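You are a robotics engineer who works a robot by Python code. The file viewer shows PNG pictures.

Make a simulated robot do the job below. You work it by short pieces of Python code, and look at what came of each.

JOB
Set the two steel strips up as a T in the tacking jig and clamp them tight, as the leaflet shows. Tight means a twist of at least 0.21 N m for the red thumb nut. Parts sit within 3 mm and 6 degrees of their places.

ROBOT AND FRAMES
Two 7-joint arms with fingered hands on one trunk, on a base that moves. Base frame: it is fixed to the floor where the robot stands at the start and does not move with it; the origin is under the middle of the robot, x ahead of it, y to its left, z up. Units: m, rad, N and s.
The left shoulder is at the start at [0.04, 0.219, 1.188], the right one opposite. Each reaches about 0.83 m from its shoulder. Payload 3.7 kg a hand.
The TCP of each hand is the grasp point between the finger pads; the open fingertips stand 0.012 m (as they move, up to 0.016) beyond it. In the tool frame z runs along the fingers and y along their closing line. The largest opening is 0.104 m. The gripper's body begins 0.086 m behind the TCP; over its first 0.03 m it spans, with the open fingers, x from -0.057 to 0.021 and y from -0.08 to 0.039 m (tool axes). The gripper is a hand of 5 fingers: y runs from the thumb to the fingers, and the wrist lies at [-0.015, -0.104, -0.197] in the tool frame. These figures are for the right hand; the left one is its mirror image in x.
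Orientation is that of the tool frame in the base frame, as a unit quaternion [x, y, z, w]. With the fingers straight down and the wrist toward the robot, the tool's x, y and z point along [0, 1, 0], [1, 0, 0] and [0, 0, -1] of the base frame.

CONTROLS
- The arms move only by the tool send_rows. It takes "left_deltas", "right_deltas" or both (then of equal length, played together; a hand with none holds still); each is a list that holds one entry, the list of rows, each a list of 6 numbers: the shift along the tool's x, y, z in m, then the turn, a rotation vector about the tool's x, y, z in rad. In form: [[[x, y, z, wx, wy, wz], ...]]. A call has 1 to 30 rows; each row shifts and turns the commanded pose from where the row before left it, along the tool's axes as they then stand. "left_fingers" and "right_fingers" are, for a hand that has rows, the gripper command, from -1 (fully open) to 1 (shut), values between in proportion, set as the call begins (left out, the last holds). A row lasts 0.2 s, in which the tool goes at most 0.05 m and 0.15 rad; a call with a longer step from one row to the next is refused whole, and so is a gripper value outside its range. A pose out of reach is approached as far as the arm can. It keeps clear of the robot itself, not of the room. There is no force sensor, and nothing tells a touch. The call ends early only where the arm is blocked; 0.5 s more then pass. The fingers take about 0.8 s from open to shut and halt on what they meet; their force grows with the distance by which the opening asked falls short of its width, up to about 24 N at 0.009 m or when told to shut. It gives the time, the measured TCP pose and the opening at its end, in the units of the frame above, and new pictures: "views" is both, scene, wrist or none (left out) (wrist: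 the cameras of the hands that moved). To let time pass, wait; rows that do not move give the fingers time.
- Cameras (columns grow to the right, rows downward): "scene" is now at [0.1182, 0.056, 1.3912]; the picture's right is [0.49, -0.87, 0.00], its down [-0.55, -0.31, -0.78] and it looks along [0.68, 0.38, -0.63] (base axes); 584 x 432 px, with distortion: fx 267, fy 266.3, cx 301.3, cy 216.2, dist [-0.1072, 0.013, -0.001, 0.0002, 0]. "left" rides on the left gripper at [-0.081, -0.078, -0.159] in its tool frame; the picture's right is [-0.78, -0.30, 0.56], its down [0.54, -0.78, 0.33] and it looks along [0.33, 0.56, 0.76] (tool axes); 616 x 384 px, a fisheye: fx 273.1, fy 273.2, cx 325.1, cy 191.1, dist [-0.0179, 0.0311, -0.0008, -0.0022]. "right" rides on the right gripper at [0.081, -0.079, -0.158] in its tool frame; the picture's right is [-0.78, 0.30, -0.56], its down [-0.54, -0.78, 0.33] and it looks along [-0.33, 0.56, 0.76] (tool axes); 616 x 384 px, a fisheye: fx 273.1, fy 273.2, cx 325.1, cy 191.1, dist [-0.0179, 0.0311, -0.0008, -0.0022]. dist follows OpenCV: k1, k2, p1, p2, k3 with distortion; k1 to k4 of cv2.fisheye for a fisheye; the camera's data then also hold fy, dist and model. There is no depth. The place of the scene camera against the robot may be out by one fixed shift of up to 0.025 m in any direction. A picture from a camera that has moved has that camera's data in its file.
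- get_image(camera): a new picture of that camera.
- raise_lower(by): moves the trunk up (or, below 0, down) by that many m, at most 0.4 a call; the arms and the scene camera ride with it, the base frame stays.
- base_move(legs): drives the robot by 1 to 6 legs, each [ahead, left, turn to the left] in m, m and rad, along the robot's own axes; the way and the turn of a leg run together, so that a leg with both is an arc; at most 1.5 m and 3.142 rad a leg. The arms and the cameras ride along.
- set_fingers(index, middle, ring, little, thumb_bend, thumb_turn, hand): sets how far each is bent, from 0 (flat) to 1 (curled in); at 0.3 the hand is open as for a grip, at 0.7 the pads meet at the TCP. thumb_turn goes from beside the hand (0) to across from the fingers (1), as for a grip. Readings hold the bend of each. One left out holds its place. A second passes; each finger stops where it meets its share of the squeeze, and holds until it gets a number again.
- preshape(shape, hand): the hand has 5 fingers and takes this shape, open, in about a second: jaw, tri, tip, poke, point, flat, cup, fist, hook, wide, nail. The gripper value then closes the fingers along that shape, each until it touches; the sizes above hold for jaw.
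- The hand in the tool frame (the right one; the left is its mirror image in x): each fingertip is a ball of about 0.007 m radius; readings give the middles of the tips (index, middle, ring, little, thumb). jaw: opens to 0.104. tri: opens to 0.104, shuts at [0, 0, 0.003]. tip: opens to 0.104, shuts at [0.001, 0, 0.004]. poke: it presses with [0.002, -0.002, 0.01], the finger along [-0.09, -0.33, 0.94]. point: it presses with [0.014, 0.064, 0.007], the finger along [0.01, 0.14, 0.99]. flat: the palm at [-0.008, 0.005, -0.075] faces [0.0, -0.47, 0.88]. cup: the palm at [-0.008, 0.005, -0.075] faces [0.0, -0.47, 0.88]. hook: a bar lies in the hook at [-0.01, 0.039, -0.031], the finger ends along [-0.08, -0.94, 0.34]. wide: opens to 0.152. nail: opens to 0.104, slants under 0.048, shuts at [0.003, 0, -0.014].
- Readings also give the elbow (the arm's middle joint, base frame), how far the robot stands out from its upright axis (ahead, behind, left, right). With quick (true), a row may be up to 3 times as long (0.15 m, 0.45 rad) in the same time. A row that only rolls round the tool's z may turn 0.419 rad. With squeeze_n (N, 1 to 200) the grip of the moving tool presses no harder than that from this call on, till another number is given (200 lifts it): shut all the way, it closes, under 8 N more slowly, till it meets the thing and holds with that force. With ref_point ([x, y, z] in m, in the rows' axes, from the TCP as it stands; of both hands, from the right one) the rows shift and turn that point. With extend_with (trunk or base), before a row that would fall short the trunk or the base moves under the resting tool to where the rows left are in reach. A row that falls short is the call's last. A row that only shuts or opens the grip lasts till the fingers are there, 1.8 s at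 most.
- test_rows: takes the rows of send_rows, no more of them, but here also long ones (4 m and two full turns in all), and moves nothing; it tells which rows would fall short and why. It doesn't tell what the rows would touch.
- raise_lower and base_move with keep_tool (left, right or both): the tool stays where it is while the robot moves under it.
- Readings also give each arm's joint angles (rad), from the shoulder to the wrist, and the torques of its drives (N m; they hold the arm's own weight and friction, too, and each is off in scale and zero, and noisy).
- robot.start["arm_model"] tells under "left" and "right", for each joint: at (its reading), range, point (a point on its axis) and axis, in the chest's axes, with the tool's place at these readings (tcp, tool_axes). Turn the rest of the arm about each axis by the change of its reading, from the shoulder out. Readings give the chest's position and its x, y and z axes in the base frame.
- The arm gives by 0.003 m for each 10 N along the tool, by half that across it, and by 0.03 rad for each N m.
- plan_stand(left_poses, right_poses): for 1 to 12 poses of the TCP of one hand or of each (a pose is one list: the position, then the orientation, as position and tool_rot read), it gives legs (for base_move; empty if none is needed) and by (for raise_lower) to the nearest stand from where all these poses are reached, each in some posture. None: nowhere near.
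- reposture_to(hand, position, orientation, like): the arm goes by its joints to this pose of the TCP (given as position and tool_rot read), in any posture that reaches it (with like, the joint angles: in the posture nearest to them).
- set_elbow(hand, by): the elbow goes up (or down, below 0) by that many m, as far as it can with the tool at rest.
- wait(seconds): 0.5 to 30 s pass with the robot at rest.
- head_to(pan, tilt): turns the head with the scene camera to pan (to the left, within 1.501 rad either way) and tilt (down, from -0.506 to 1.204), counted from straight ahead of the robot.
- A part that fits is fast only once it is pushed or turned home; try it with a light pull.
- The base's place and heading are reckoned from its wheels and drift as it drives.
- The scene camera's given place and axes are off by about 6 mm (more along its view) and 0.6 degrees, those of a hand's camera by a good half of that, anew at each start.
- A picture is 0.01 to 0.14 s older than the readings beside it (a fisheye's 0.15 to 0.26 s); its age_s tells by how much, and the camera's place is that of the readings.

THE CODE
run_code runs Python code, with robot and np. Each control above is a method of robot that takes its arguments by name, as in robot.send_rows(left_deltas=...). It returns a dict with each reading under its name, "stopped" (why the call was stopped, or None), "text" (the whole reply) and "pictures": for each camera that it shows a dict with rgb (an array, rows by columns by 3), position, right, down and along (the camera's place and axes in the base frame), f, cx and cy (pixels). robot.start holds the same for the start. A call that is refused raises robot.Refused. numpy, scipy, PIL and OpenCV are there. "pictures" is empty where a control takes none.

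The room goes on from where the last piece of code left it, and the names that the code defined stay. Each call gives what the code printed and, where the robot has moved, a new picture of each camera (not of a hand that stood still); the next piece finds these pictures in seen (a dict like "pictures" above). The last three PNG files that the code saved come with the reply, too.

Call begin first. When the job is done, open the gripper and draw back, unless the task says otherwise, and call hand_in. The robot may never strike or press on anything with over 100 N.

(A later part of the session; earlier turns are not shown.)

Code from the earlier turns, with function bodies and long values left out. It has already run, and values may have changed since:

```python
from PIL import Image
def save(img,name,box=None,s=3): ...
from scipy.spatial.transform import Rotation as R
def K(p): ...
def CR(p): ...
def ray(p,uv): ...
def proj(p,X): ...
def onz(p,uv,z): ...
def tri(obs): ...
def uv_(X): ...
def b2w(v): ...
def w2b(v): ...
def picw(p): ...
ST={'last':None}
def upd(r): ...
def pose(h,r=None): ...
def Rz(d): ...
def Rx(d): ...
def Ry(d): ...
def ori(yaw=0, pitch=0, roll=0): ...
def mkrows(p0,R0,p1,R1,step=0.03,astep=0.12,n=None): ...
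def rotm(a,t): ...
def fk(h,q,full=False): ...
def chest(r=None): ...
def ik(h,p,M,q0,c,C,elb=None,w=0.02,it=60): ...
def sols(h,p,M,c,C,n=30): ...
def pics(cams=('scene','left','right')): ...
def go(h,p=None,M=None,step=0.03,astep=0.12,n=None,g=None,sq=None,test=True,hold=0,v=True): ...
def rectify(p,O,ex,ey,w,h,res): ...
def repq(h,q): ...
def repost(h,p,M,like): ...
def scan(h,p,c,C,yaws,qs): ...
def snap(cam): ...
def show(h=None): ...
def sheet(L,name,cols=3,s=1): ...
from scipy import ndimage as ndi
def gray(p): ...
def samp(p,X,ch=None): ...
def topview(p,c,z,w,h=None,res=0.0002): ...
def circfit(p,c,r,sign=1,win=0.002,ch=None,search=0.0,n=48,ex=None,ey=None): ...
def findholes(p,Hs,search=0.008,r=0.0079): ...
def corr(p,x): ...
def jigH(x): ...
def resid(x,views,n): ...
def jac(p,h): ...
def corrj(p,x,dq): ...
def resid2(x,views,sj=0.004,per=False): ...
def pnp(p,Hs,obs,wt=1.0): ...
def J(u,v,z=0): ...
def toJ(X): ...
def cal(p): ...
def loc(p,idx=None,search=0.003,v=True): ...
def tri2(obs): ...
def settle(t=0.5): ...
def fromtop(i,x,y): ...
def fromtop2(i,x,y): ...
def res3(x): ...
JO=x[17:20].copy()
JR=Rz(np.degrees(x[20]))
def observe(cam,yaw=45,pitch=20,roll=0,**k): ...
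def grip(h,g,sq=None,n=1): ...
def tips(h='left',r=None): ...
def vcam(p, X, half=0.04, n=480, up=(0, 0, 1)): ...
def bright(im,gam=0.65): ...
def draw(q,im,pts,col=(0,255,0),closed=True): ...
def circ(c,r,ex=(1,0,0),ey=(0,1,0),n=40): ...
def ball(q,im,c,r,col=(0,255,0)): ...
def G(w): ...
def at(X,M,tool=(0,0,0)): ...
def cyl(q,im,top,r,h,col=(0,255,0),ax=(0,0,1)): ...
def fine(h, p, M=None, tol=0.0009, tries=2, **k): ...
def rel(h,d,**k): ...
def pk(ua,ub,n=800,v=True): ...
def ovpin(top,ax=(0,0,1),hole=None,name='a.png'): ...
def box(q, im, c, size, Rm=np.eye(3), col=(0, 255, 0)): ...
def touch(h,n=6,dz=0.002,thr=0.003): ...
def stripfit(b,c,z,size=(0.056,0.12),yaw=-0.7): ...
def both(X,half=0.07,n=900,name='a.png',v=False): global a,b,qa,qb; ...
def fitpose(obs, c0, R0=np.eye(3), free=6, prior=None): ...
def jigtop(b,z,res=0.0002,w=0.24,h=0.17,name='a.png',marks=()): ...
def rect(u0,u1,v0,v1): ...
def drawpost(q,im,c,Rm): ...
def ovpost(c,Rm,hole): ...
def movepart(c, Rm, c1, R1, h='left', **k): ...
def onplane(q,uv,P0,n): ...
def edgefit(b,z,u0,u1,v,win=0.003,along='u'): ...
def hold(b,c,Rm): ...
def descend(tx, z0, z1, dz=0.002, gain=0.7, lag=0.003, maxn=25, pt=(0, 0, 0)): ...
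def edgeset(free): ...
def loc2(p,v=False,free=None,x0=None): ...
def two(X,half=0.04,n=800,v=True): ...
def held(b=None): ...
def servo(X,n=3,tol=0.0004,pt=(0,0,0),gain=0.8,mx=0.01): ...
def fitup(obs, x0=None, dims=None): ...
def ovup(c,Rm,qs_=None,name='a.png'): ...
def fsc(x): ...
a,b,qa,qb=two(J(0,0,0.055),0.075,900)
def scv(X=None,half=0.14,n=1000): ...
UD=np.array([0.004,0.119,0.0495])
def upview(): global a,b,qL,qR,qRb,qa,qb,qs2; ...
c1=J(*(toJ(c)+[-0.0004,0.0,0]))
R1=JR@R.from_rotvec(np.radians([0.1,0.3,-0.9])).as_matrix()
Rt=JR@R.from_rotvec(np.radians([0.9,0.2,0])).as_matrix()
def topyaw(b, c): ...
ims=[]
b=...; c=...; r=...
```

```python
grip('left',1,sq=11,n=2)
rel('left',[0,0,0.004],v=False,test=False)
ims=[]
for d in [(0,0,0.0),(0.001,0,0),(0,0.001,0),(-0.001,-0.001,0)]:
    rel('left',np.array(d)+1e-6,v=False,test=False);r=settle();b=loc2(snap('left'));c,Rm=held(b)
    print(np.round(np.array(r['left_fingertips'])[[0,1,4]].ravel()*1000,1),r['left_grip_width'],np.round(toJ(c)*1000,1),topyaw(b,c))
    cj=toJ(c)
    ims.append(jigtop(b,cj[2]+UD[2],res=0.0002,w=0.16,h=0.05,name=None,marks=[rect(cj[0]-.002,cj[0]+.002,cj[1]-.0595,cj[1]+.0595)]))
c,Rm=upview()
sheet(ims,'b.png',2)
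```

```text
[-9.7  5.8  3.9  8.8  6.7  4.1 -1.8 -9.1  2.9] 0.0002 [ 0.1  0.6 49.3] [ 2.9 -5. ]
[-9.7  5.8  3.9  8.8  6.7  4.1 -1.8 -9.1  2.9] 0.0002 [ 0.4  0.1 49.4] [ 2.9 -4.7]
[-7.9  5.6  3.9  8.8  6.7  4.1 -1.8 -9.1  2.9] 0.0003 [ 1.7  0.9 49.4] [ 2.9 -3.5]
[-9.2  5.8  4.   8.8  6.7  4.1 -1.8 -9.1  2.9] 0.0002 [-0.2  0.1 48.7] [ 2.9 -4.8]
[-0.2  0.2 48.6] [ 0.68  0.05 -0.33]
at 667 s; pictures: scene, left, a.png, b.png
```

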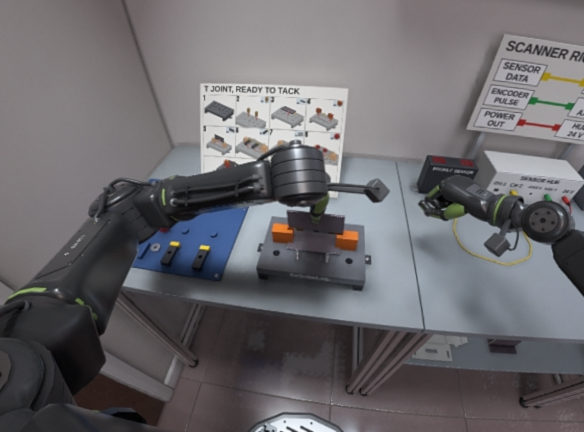

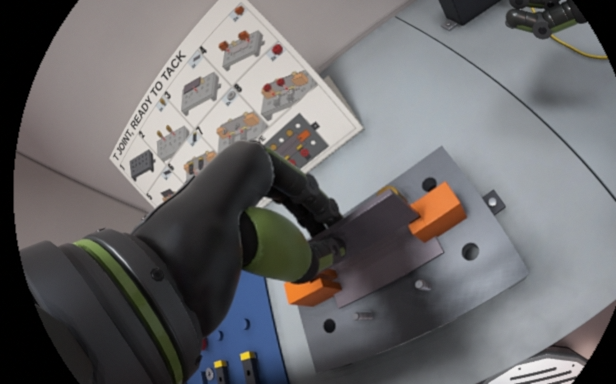

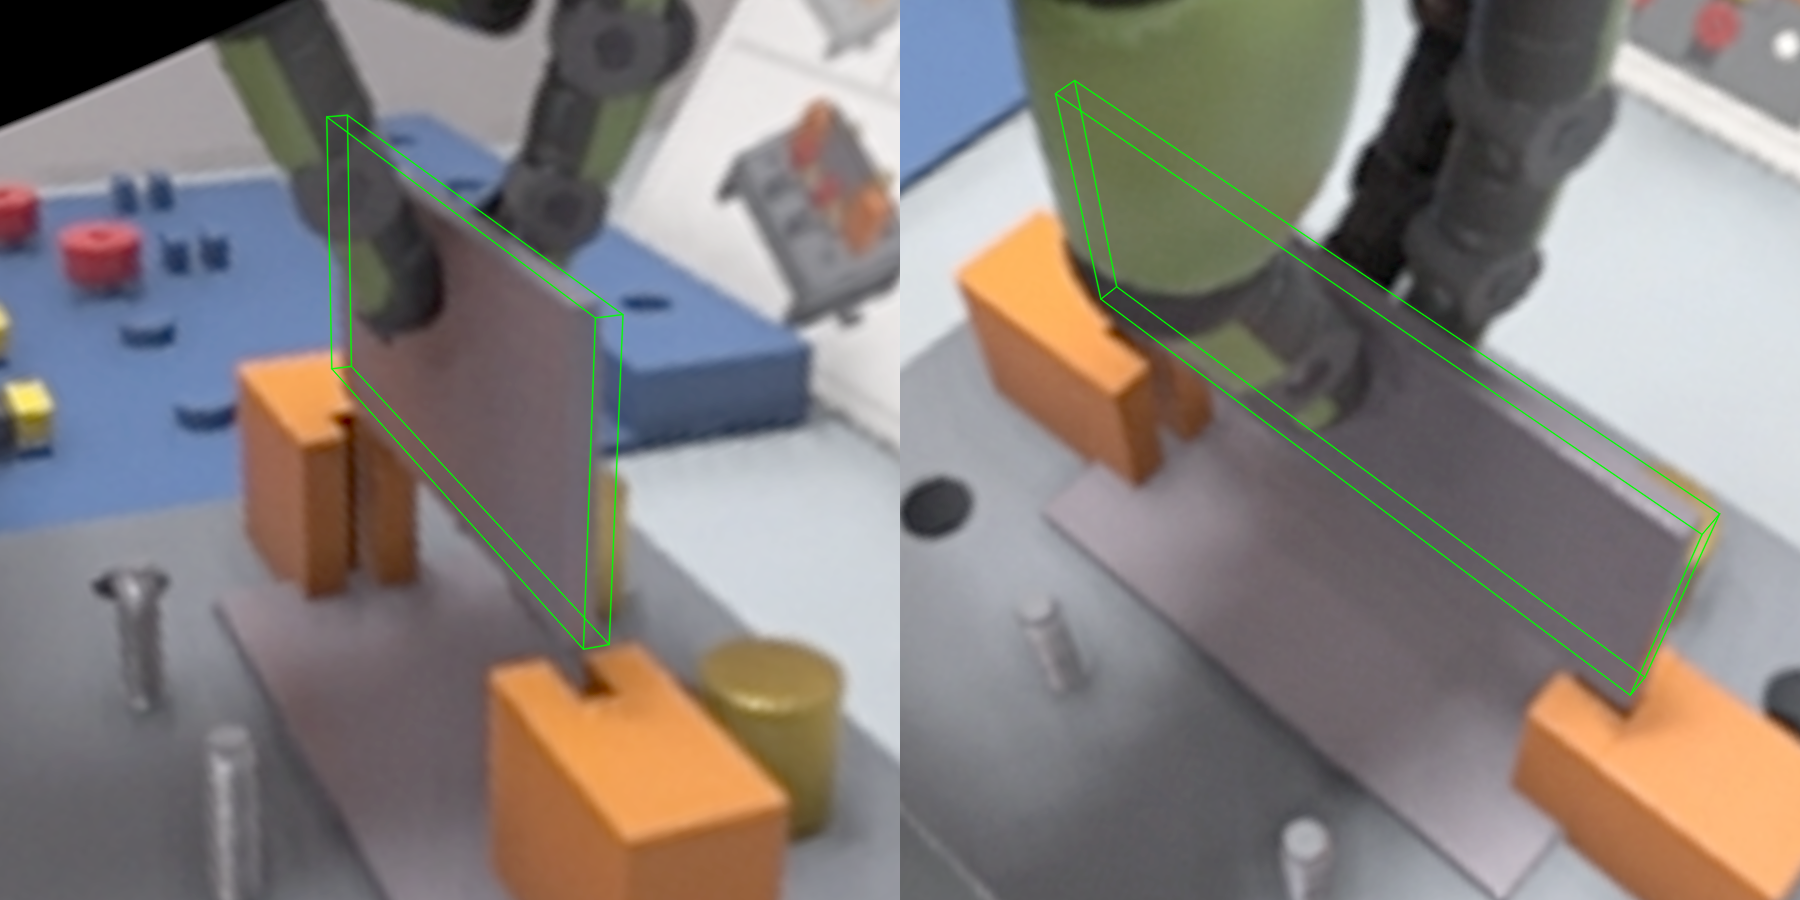

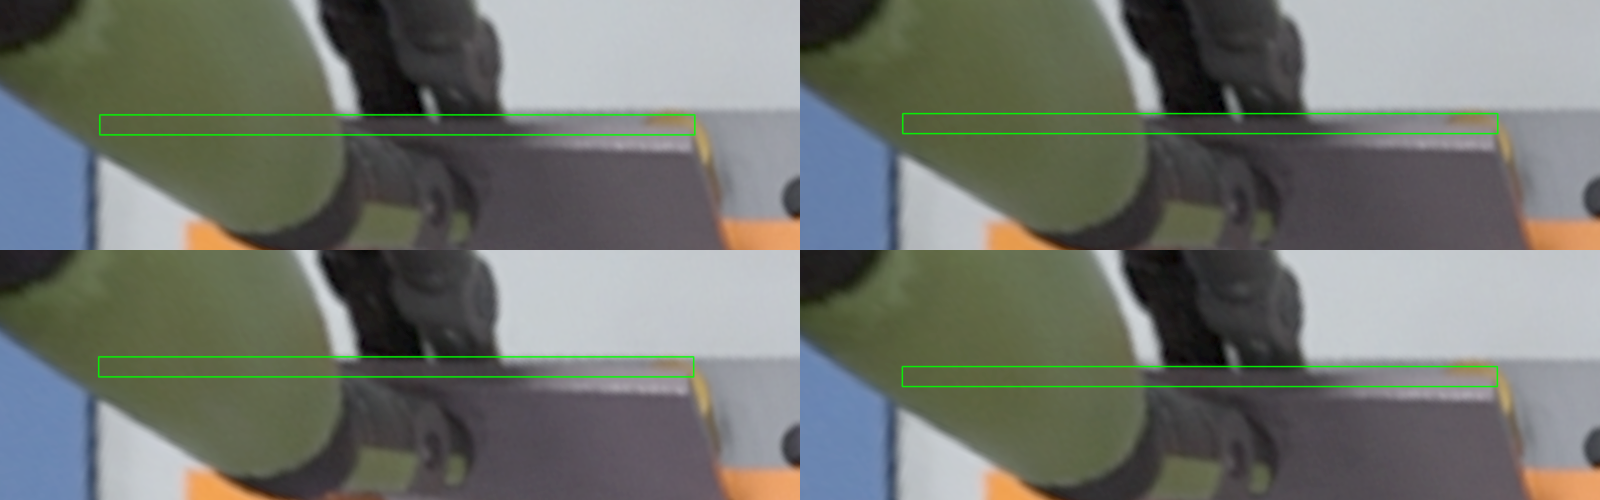

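```python
sheet([bright(qa['rgb']),bright(qb['rgb'])],'a.png',2)
qs2=scv();Image.fromarray(bright(qs2['rgb'])).save('c.png')
```

```text
at 667 s; pictures: a.png, c.png
```

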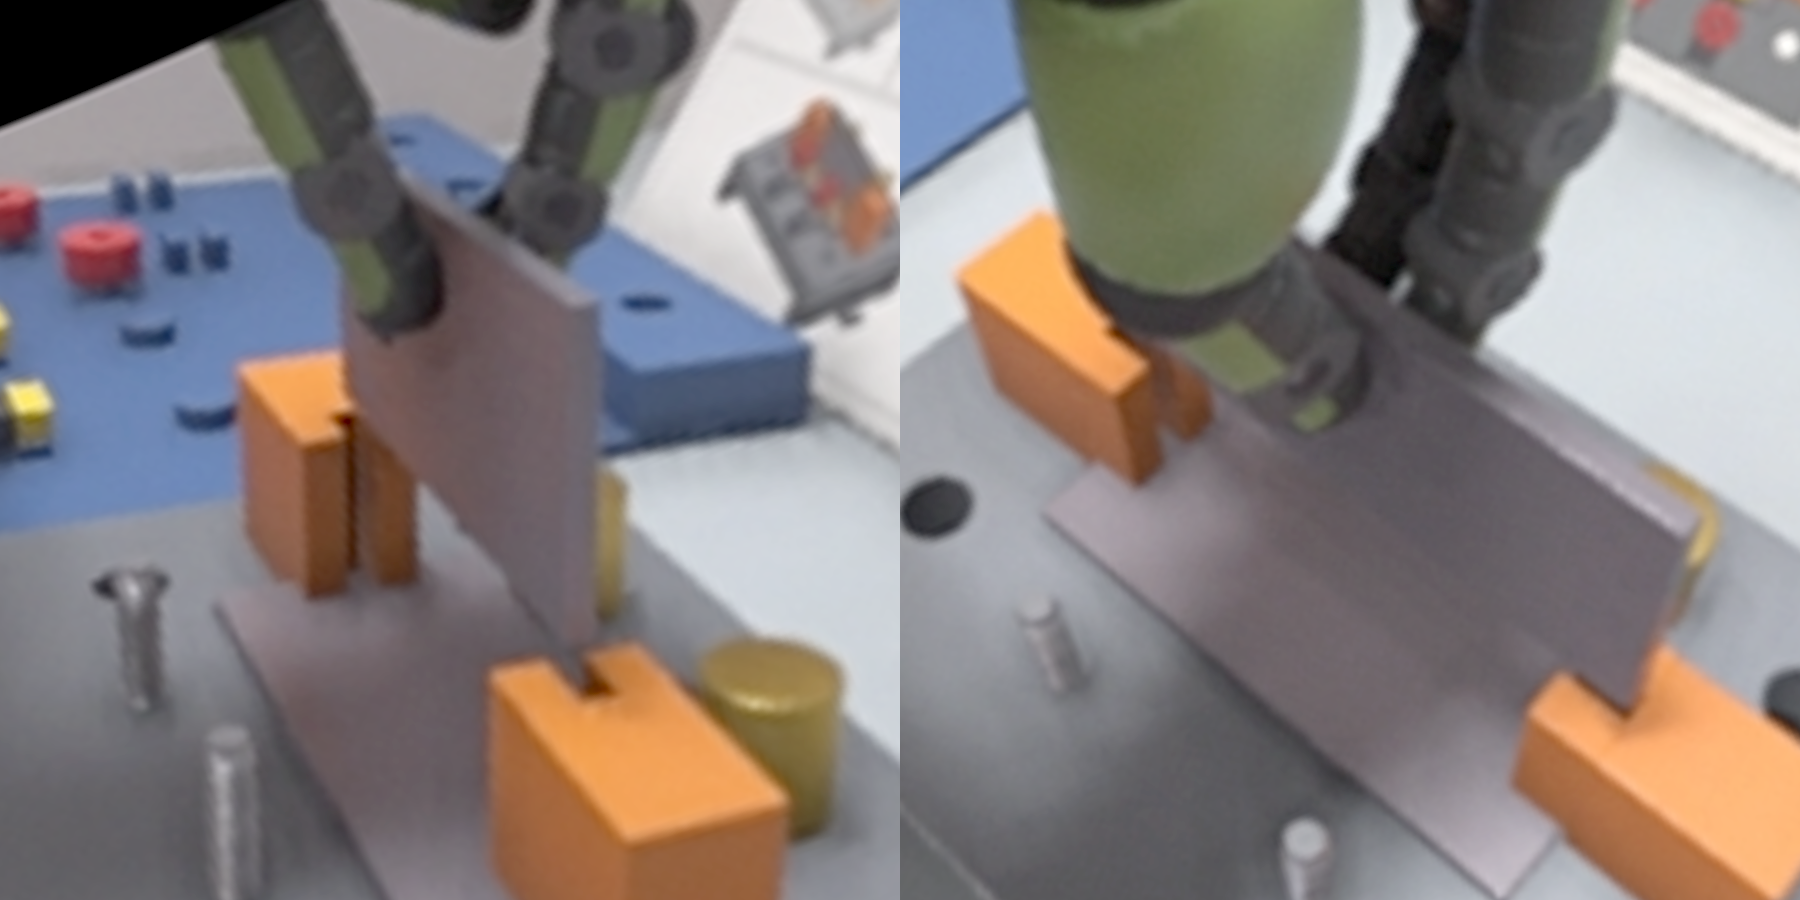

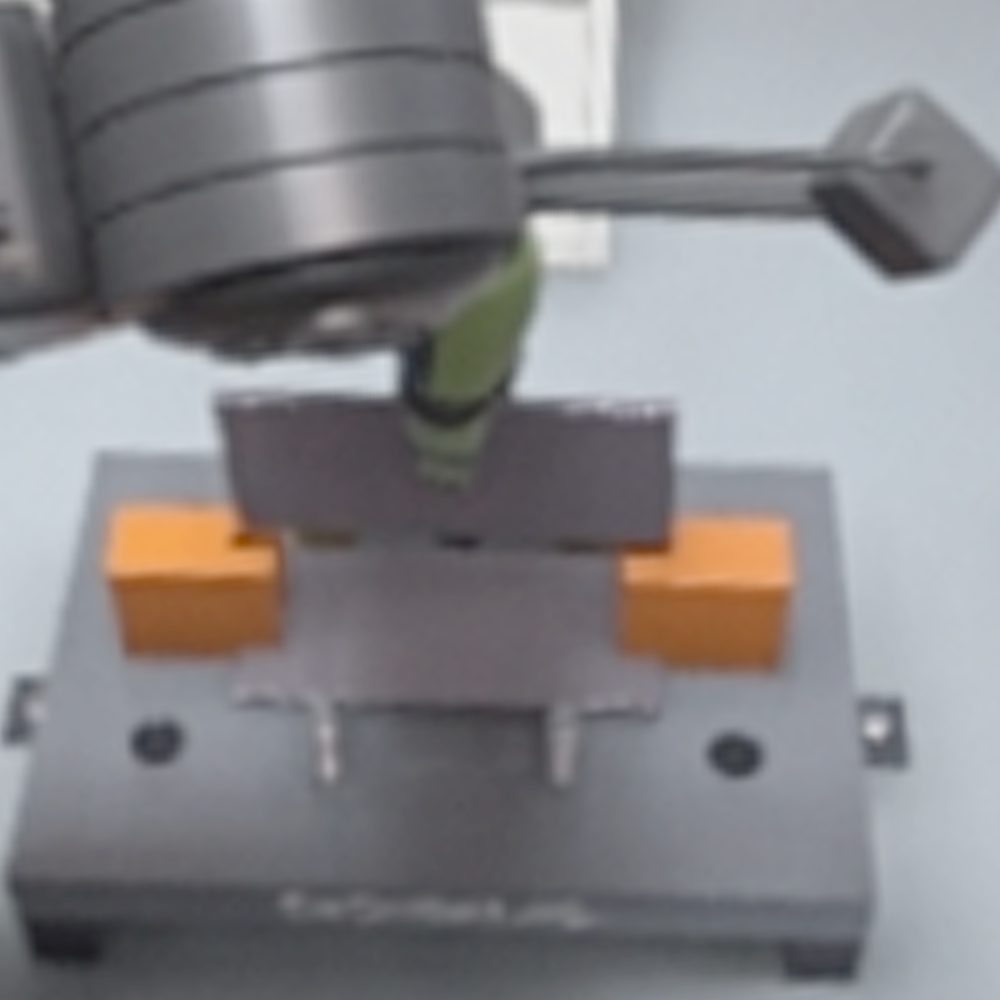

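```python
obs=[(qa,(573,308),(-1,-1,1)),(qa,(599,301),(1,-1,1)),(qa,(566,653),(-1,-1,0)),(qa,(594,646),(1,-1,0)),(qa,(346,392),(-1,1,0)),
(qb,(783,541),(-1,-1,1)),(qb,(802,518),(1,-1,1)),(qb,(732,707),(-1,-1,0)),(qs2,(215,401),(-1,1,1)),(qs2,(676,411),(-1,-1,1))]
c1,R1,d_=fitup(obs)
UD=np.array([0.004,d_[1],d_[2]])
hold(b,c1,R1)
Rt=JR@R.from_rotvec(np.radians([0.0,0.0,0])).as_matrix()
movepart(c1,R1,J(0,0.0,0.046),Rt,step=0.002,astep=0.012);settle()
servo((0,0.0,0.0428),n=3)
c,Rm=upview()
```

```text
pos [-0.5 -1.5 46.7] rot [-2.03 -0.26 -2.73] dims [  3.8 118.7  50.2] res [-1.4 -1.7 -0.2  2.3  3.5 -2.6  1.   0.2 -0.2  0.5  1.  -2.7  0.4  0.8 -4.   3.  -0.2 -0.4  1.8  2.5 -0.3 -0.3  1.1]
l p [ 0.6984 -0.1984  0.9938] err [2.1 0.8 1. ] [-0.2  0.3 -0.4] w 0.0002 q [ 1.18  0.65 -1.12  2.06  0.64 -1.88  1.34] elb [0.57 0.09 1.1 ]
servo [ 0.2 -0.3 43.2]
[ 0.1 -0.3 43.4] [ 0.22  0.33 -0.11]
at 671 s; pictures: scene, left, a.png, b.png
```

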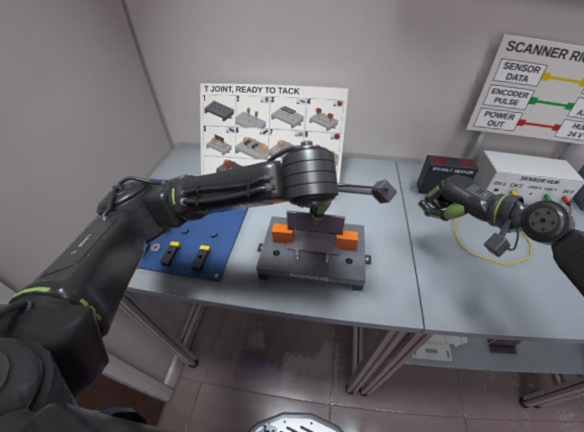

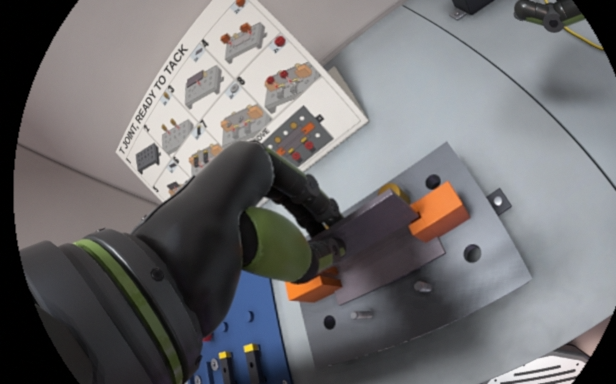

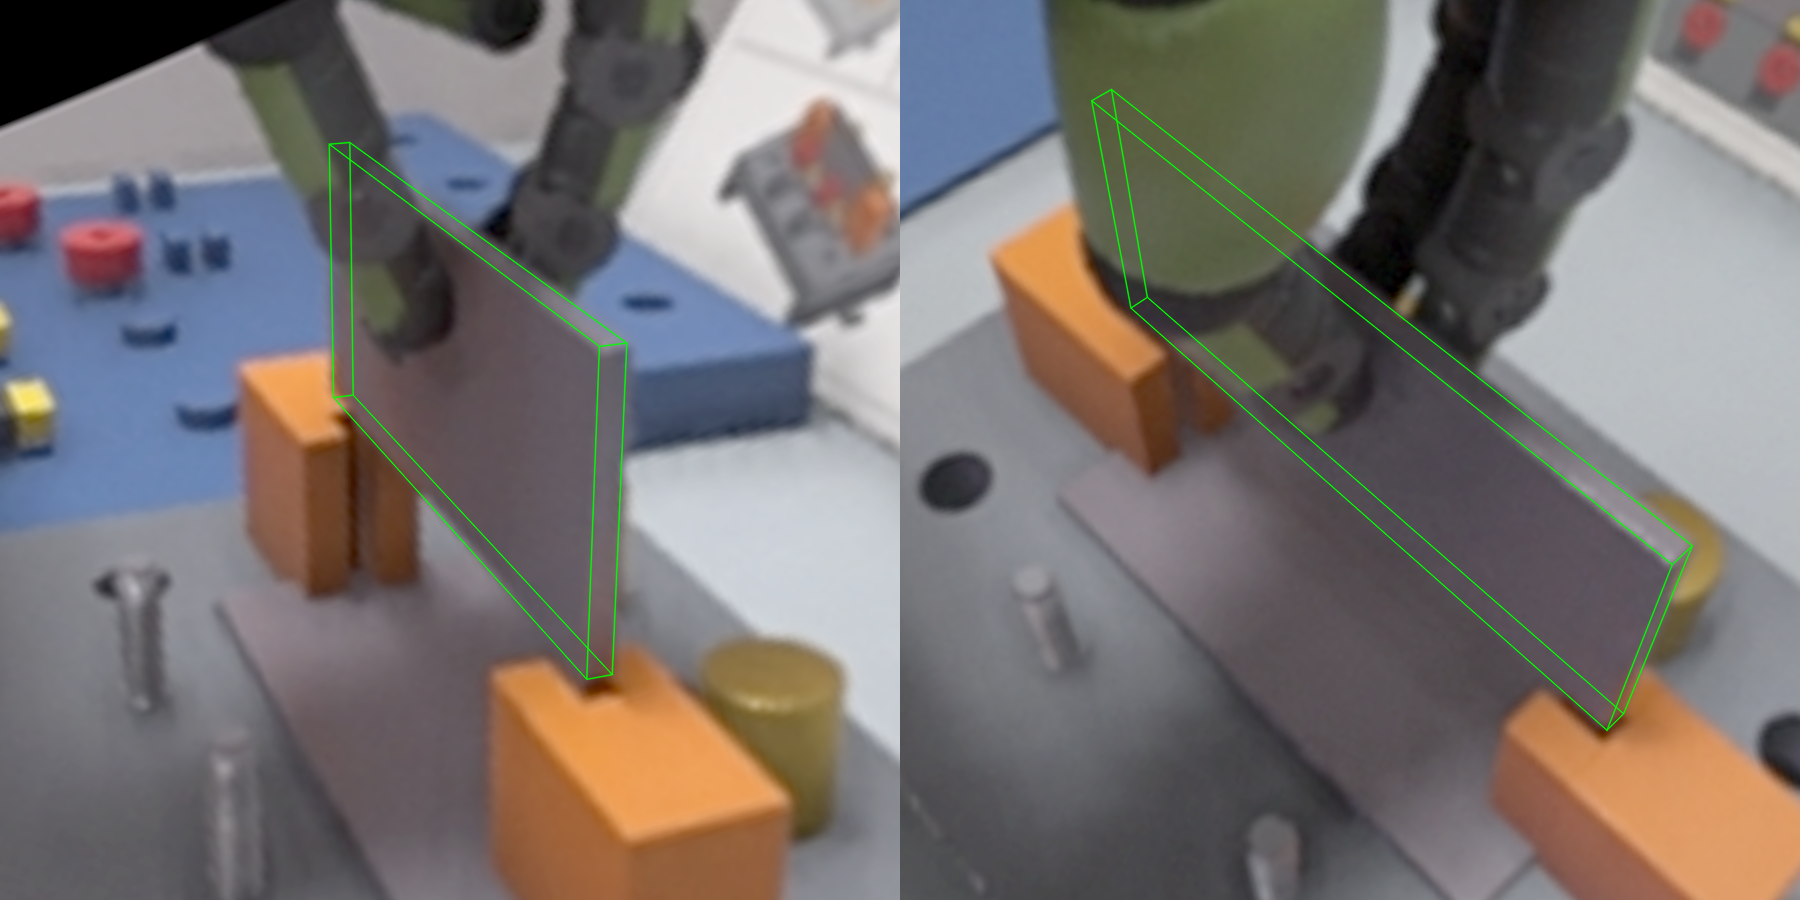

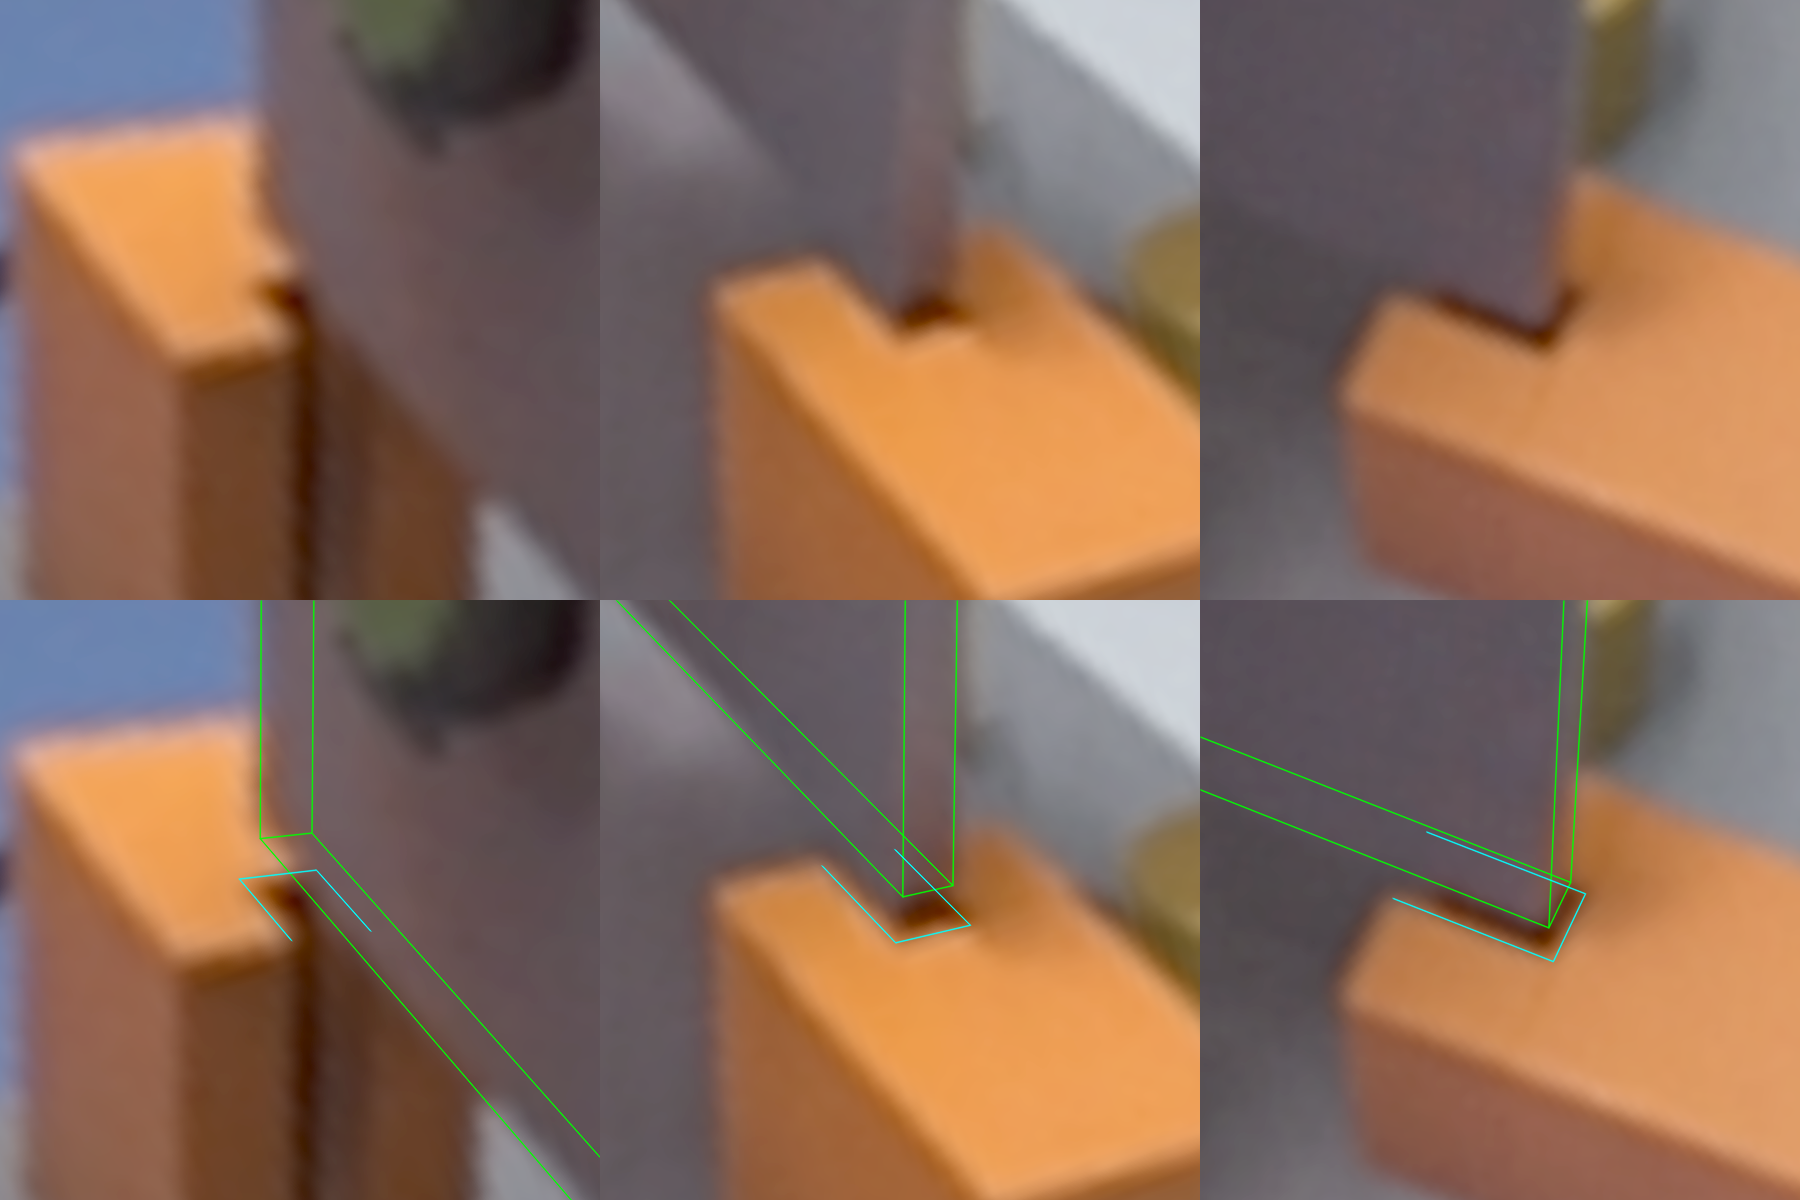

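```python
ok=descend((0,0.0),0.040,0.037,dz=0.001,lag=0.0025)
print(ok)
c,Rm=upview()
```

```text
[ 0.1 -0.3 43.3] lag 0.0 yaw -0.1
[ 0.3 -0.7 42.4] lag 0.1 yaw -0.1
[-0.7 -0.2 41.8] lag 0.5 yaw -0.1
[-0.6  0.3 40.5] lag 0.2 yaw -0.1
[ 0.  -0.1 39.1] lag -0.2 yaw -0.1
[ 0.1 -0.5 38.3] lag -0.0 yaw -0.1
[ 0.  -0.3 37.9] lag 0.6 yaw -0.1
[ 0.2 -0.1 37.7] lag 0.7 yaw -0.1
True
[ 0.2 -0.1 37.7] [ 0.23  0.41 -0.14]
at 678 s; pictures: scene, left, a.png, b.png
```

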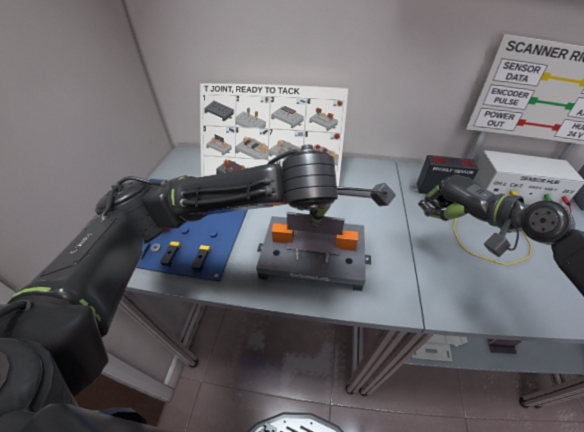

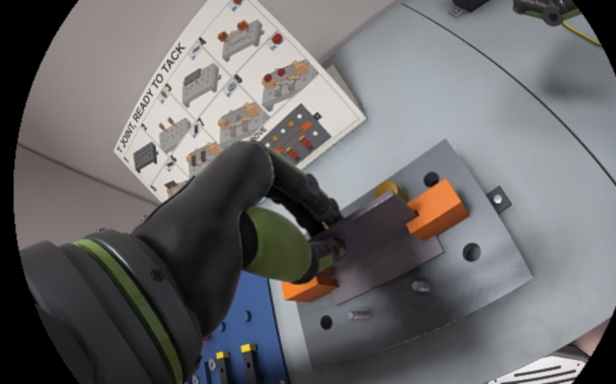

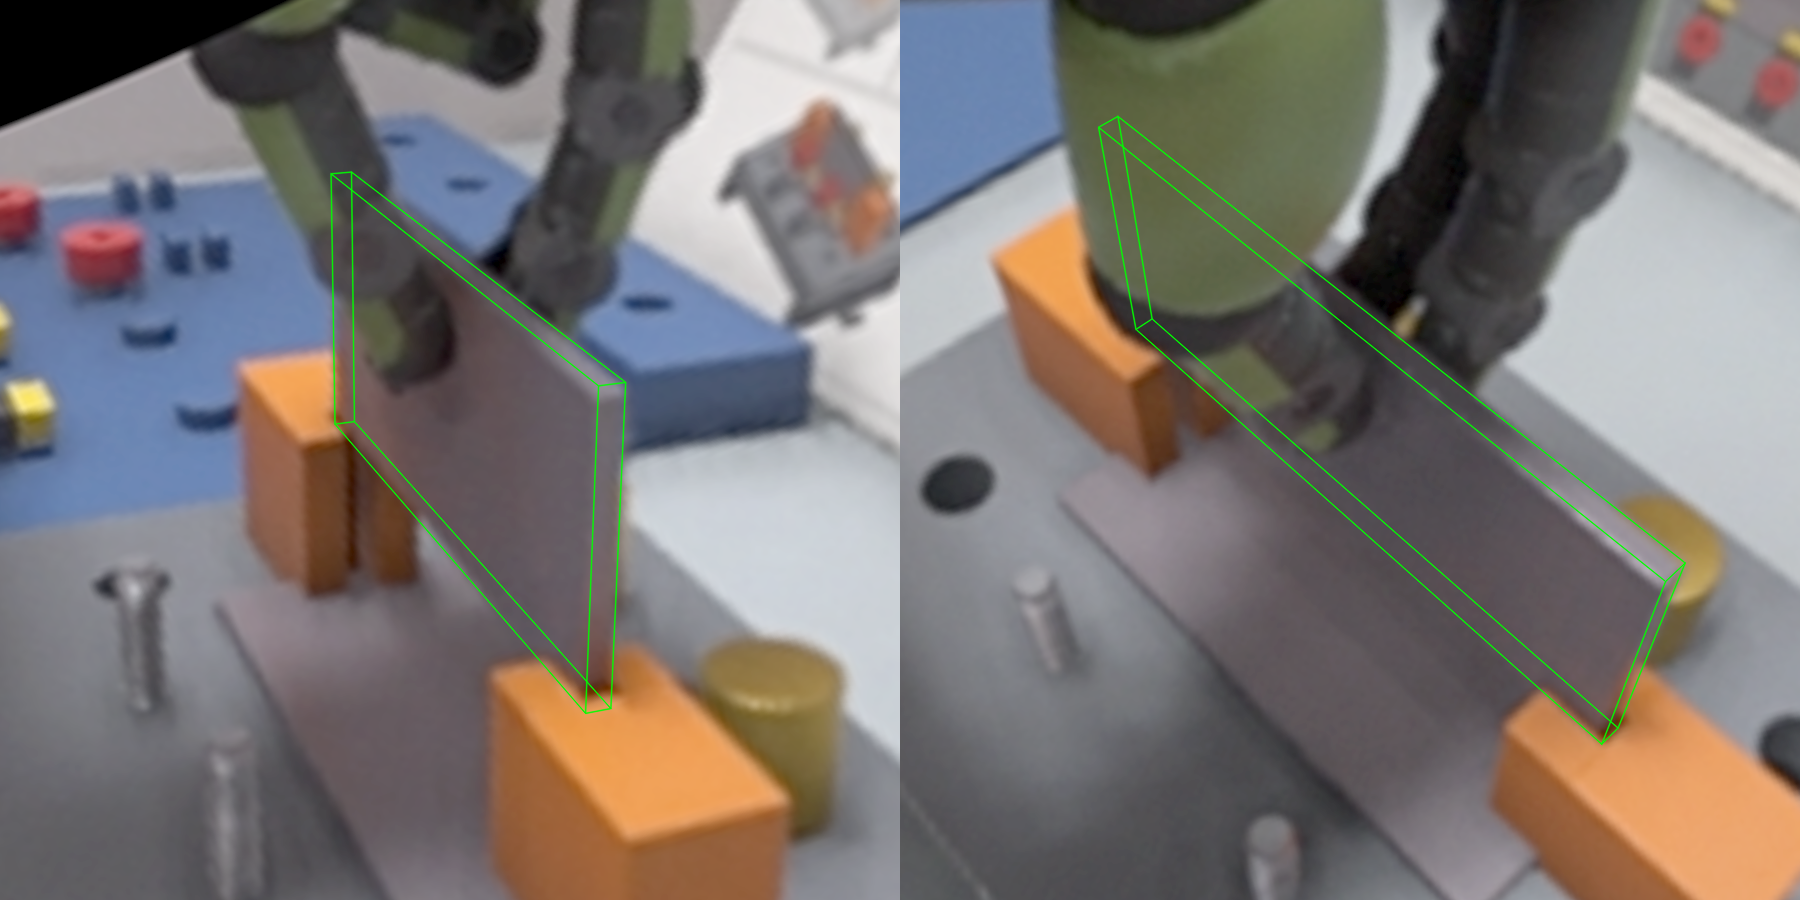

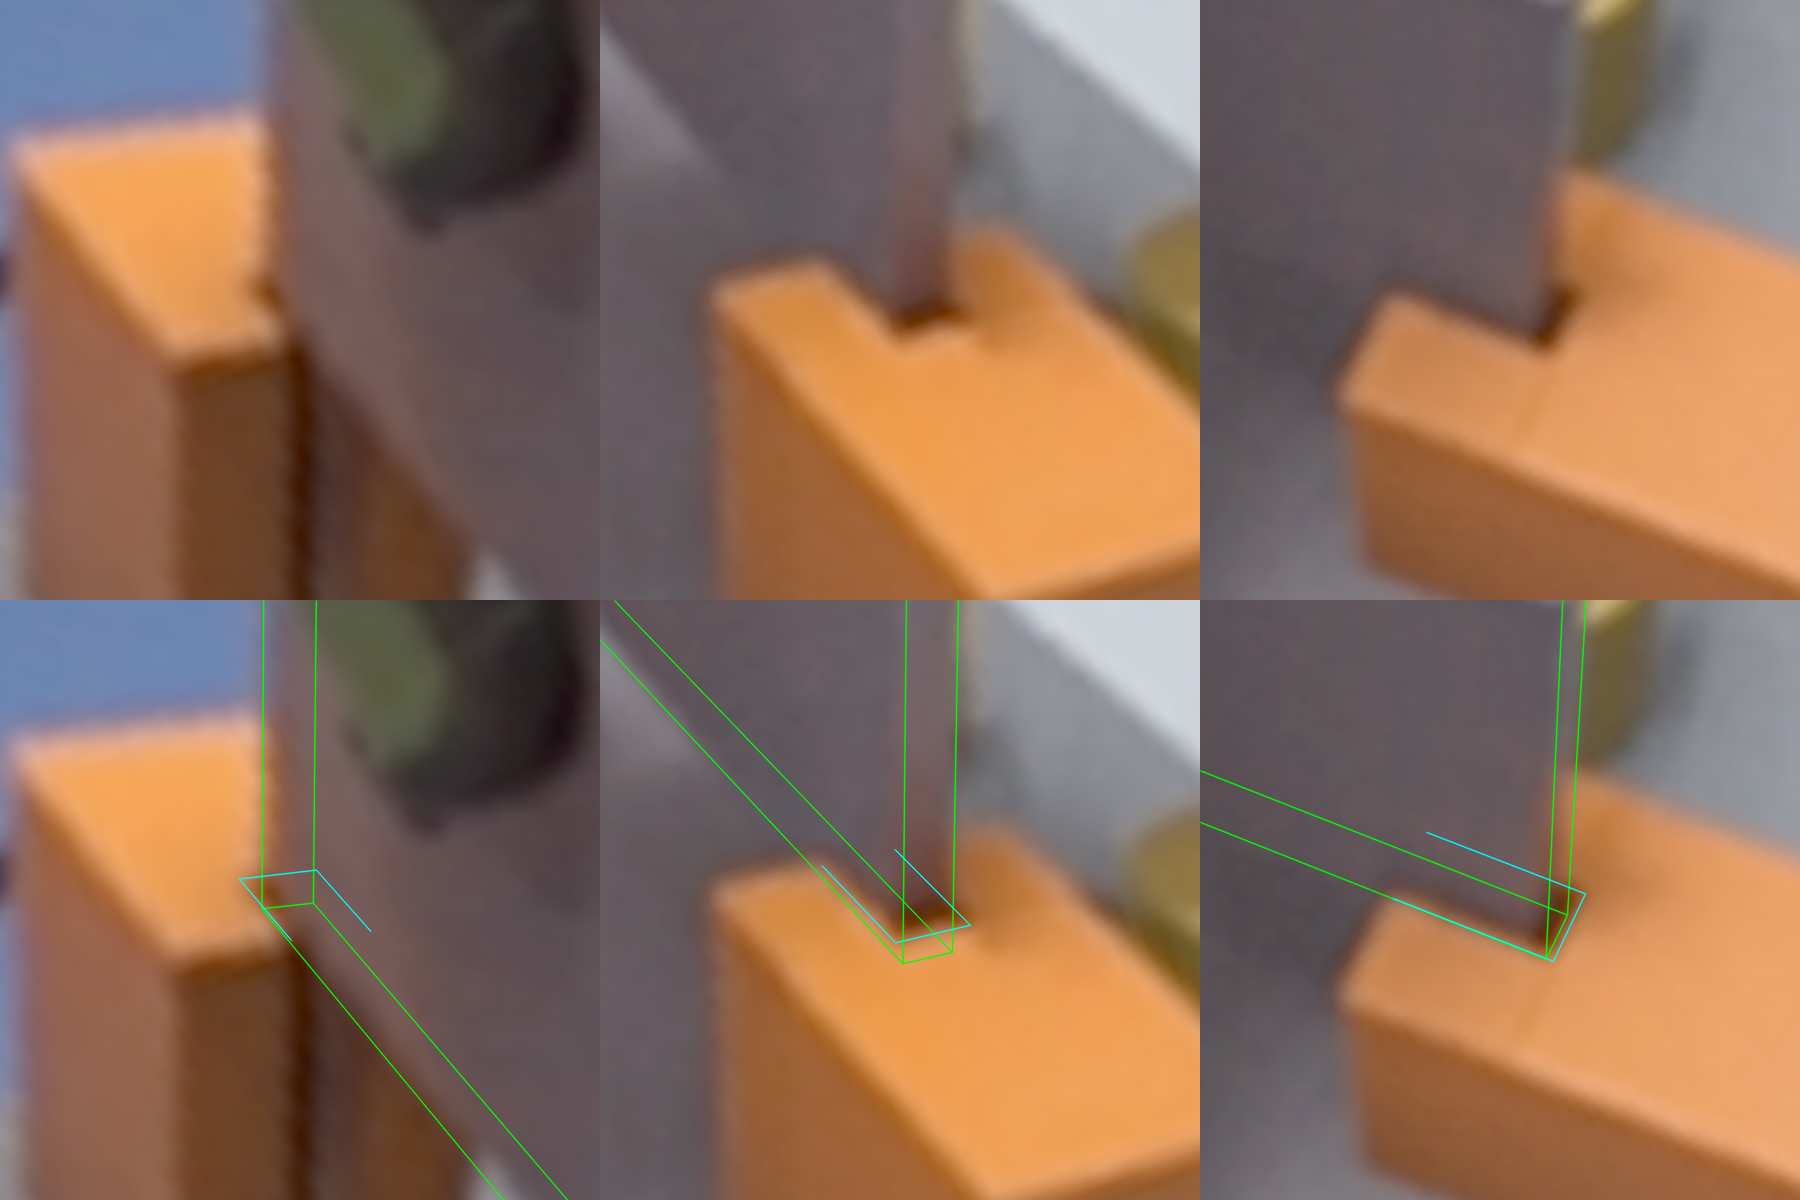

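```python
ok=descend((0,0.0),0.020,0.022,dz=0.002,lag=0.003)
print(ok)
c,Rm=upview()
```

```text
[ 0.2 -0.1 37.7] lag 0.0 yaw -0.1
[ 0.2 -0.5 35.6] lag -0.1 yaw -0.1
[-0.3 -0.5 34.1] lag 0.4 yaw -0.2
[-0.4  1.3 31.4] lag -0.3 yaw -0.1
[ 0.4  0.8 30.9] lag -0.3 yaw -0.0
[-0.2  0.2 30.2] lag -0.5 yaw -0.1
[-0.3 -0.3 28.6] lag -0.1 yaw -0.1
[ 0.2 -0.2 26.6] lag -0.1 yaw -0.1
[ 0.   0.4 24.5] lag -0.2 yaw -0.1
[-0.  -0.1 21.7] lag -1.0 yaw -0.2
[ 0.  -0.  21.8] lag -0.2 yaw -0.1
True
[ 0.1 -0.  21.8] [ 0.3   0.34 -0.16]
at 688 s; pictures: scene, left, a.png, b.png
```

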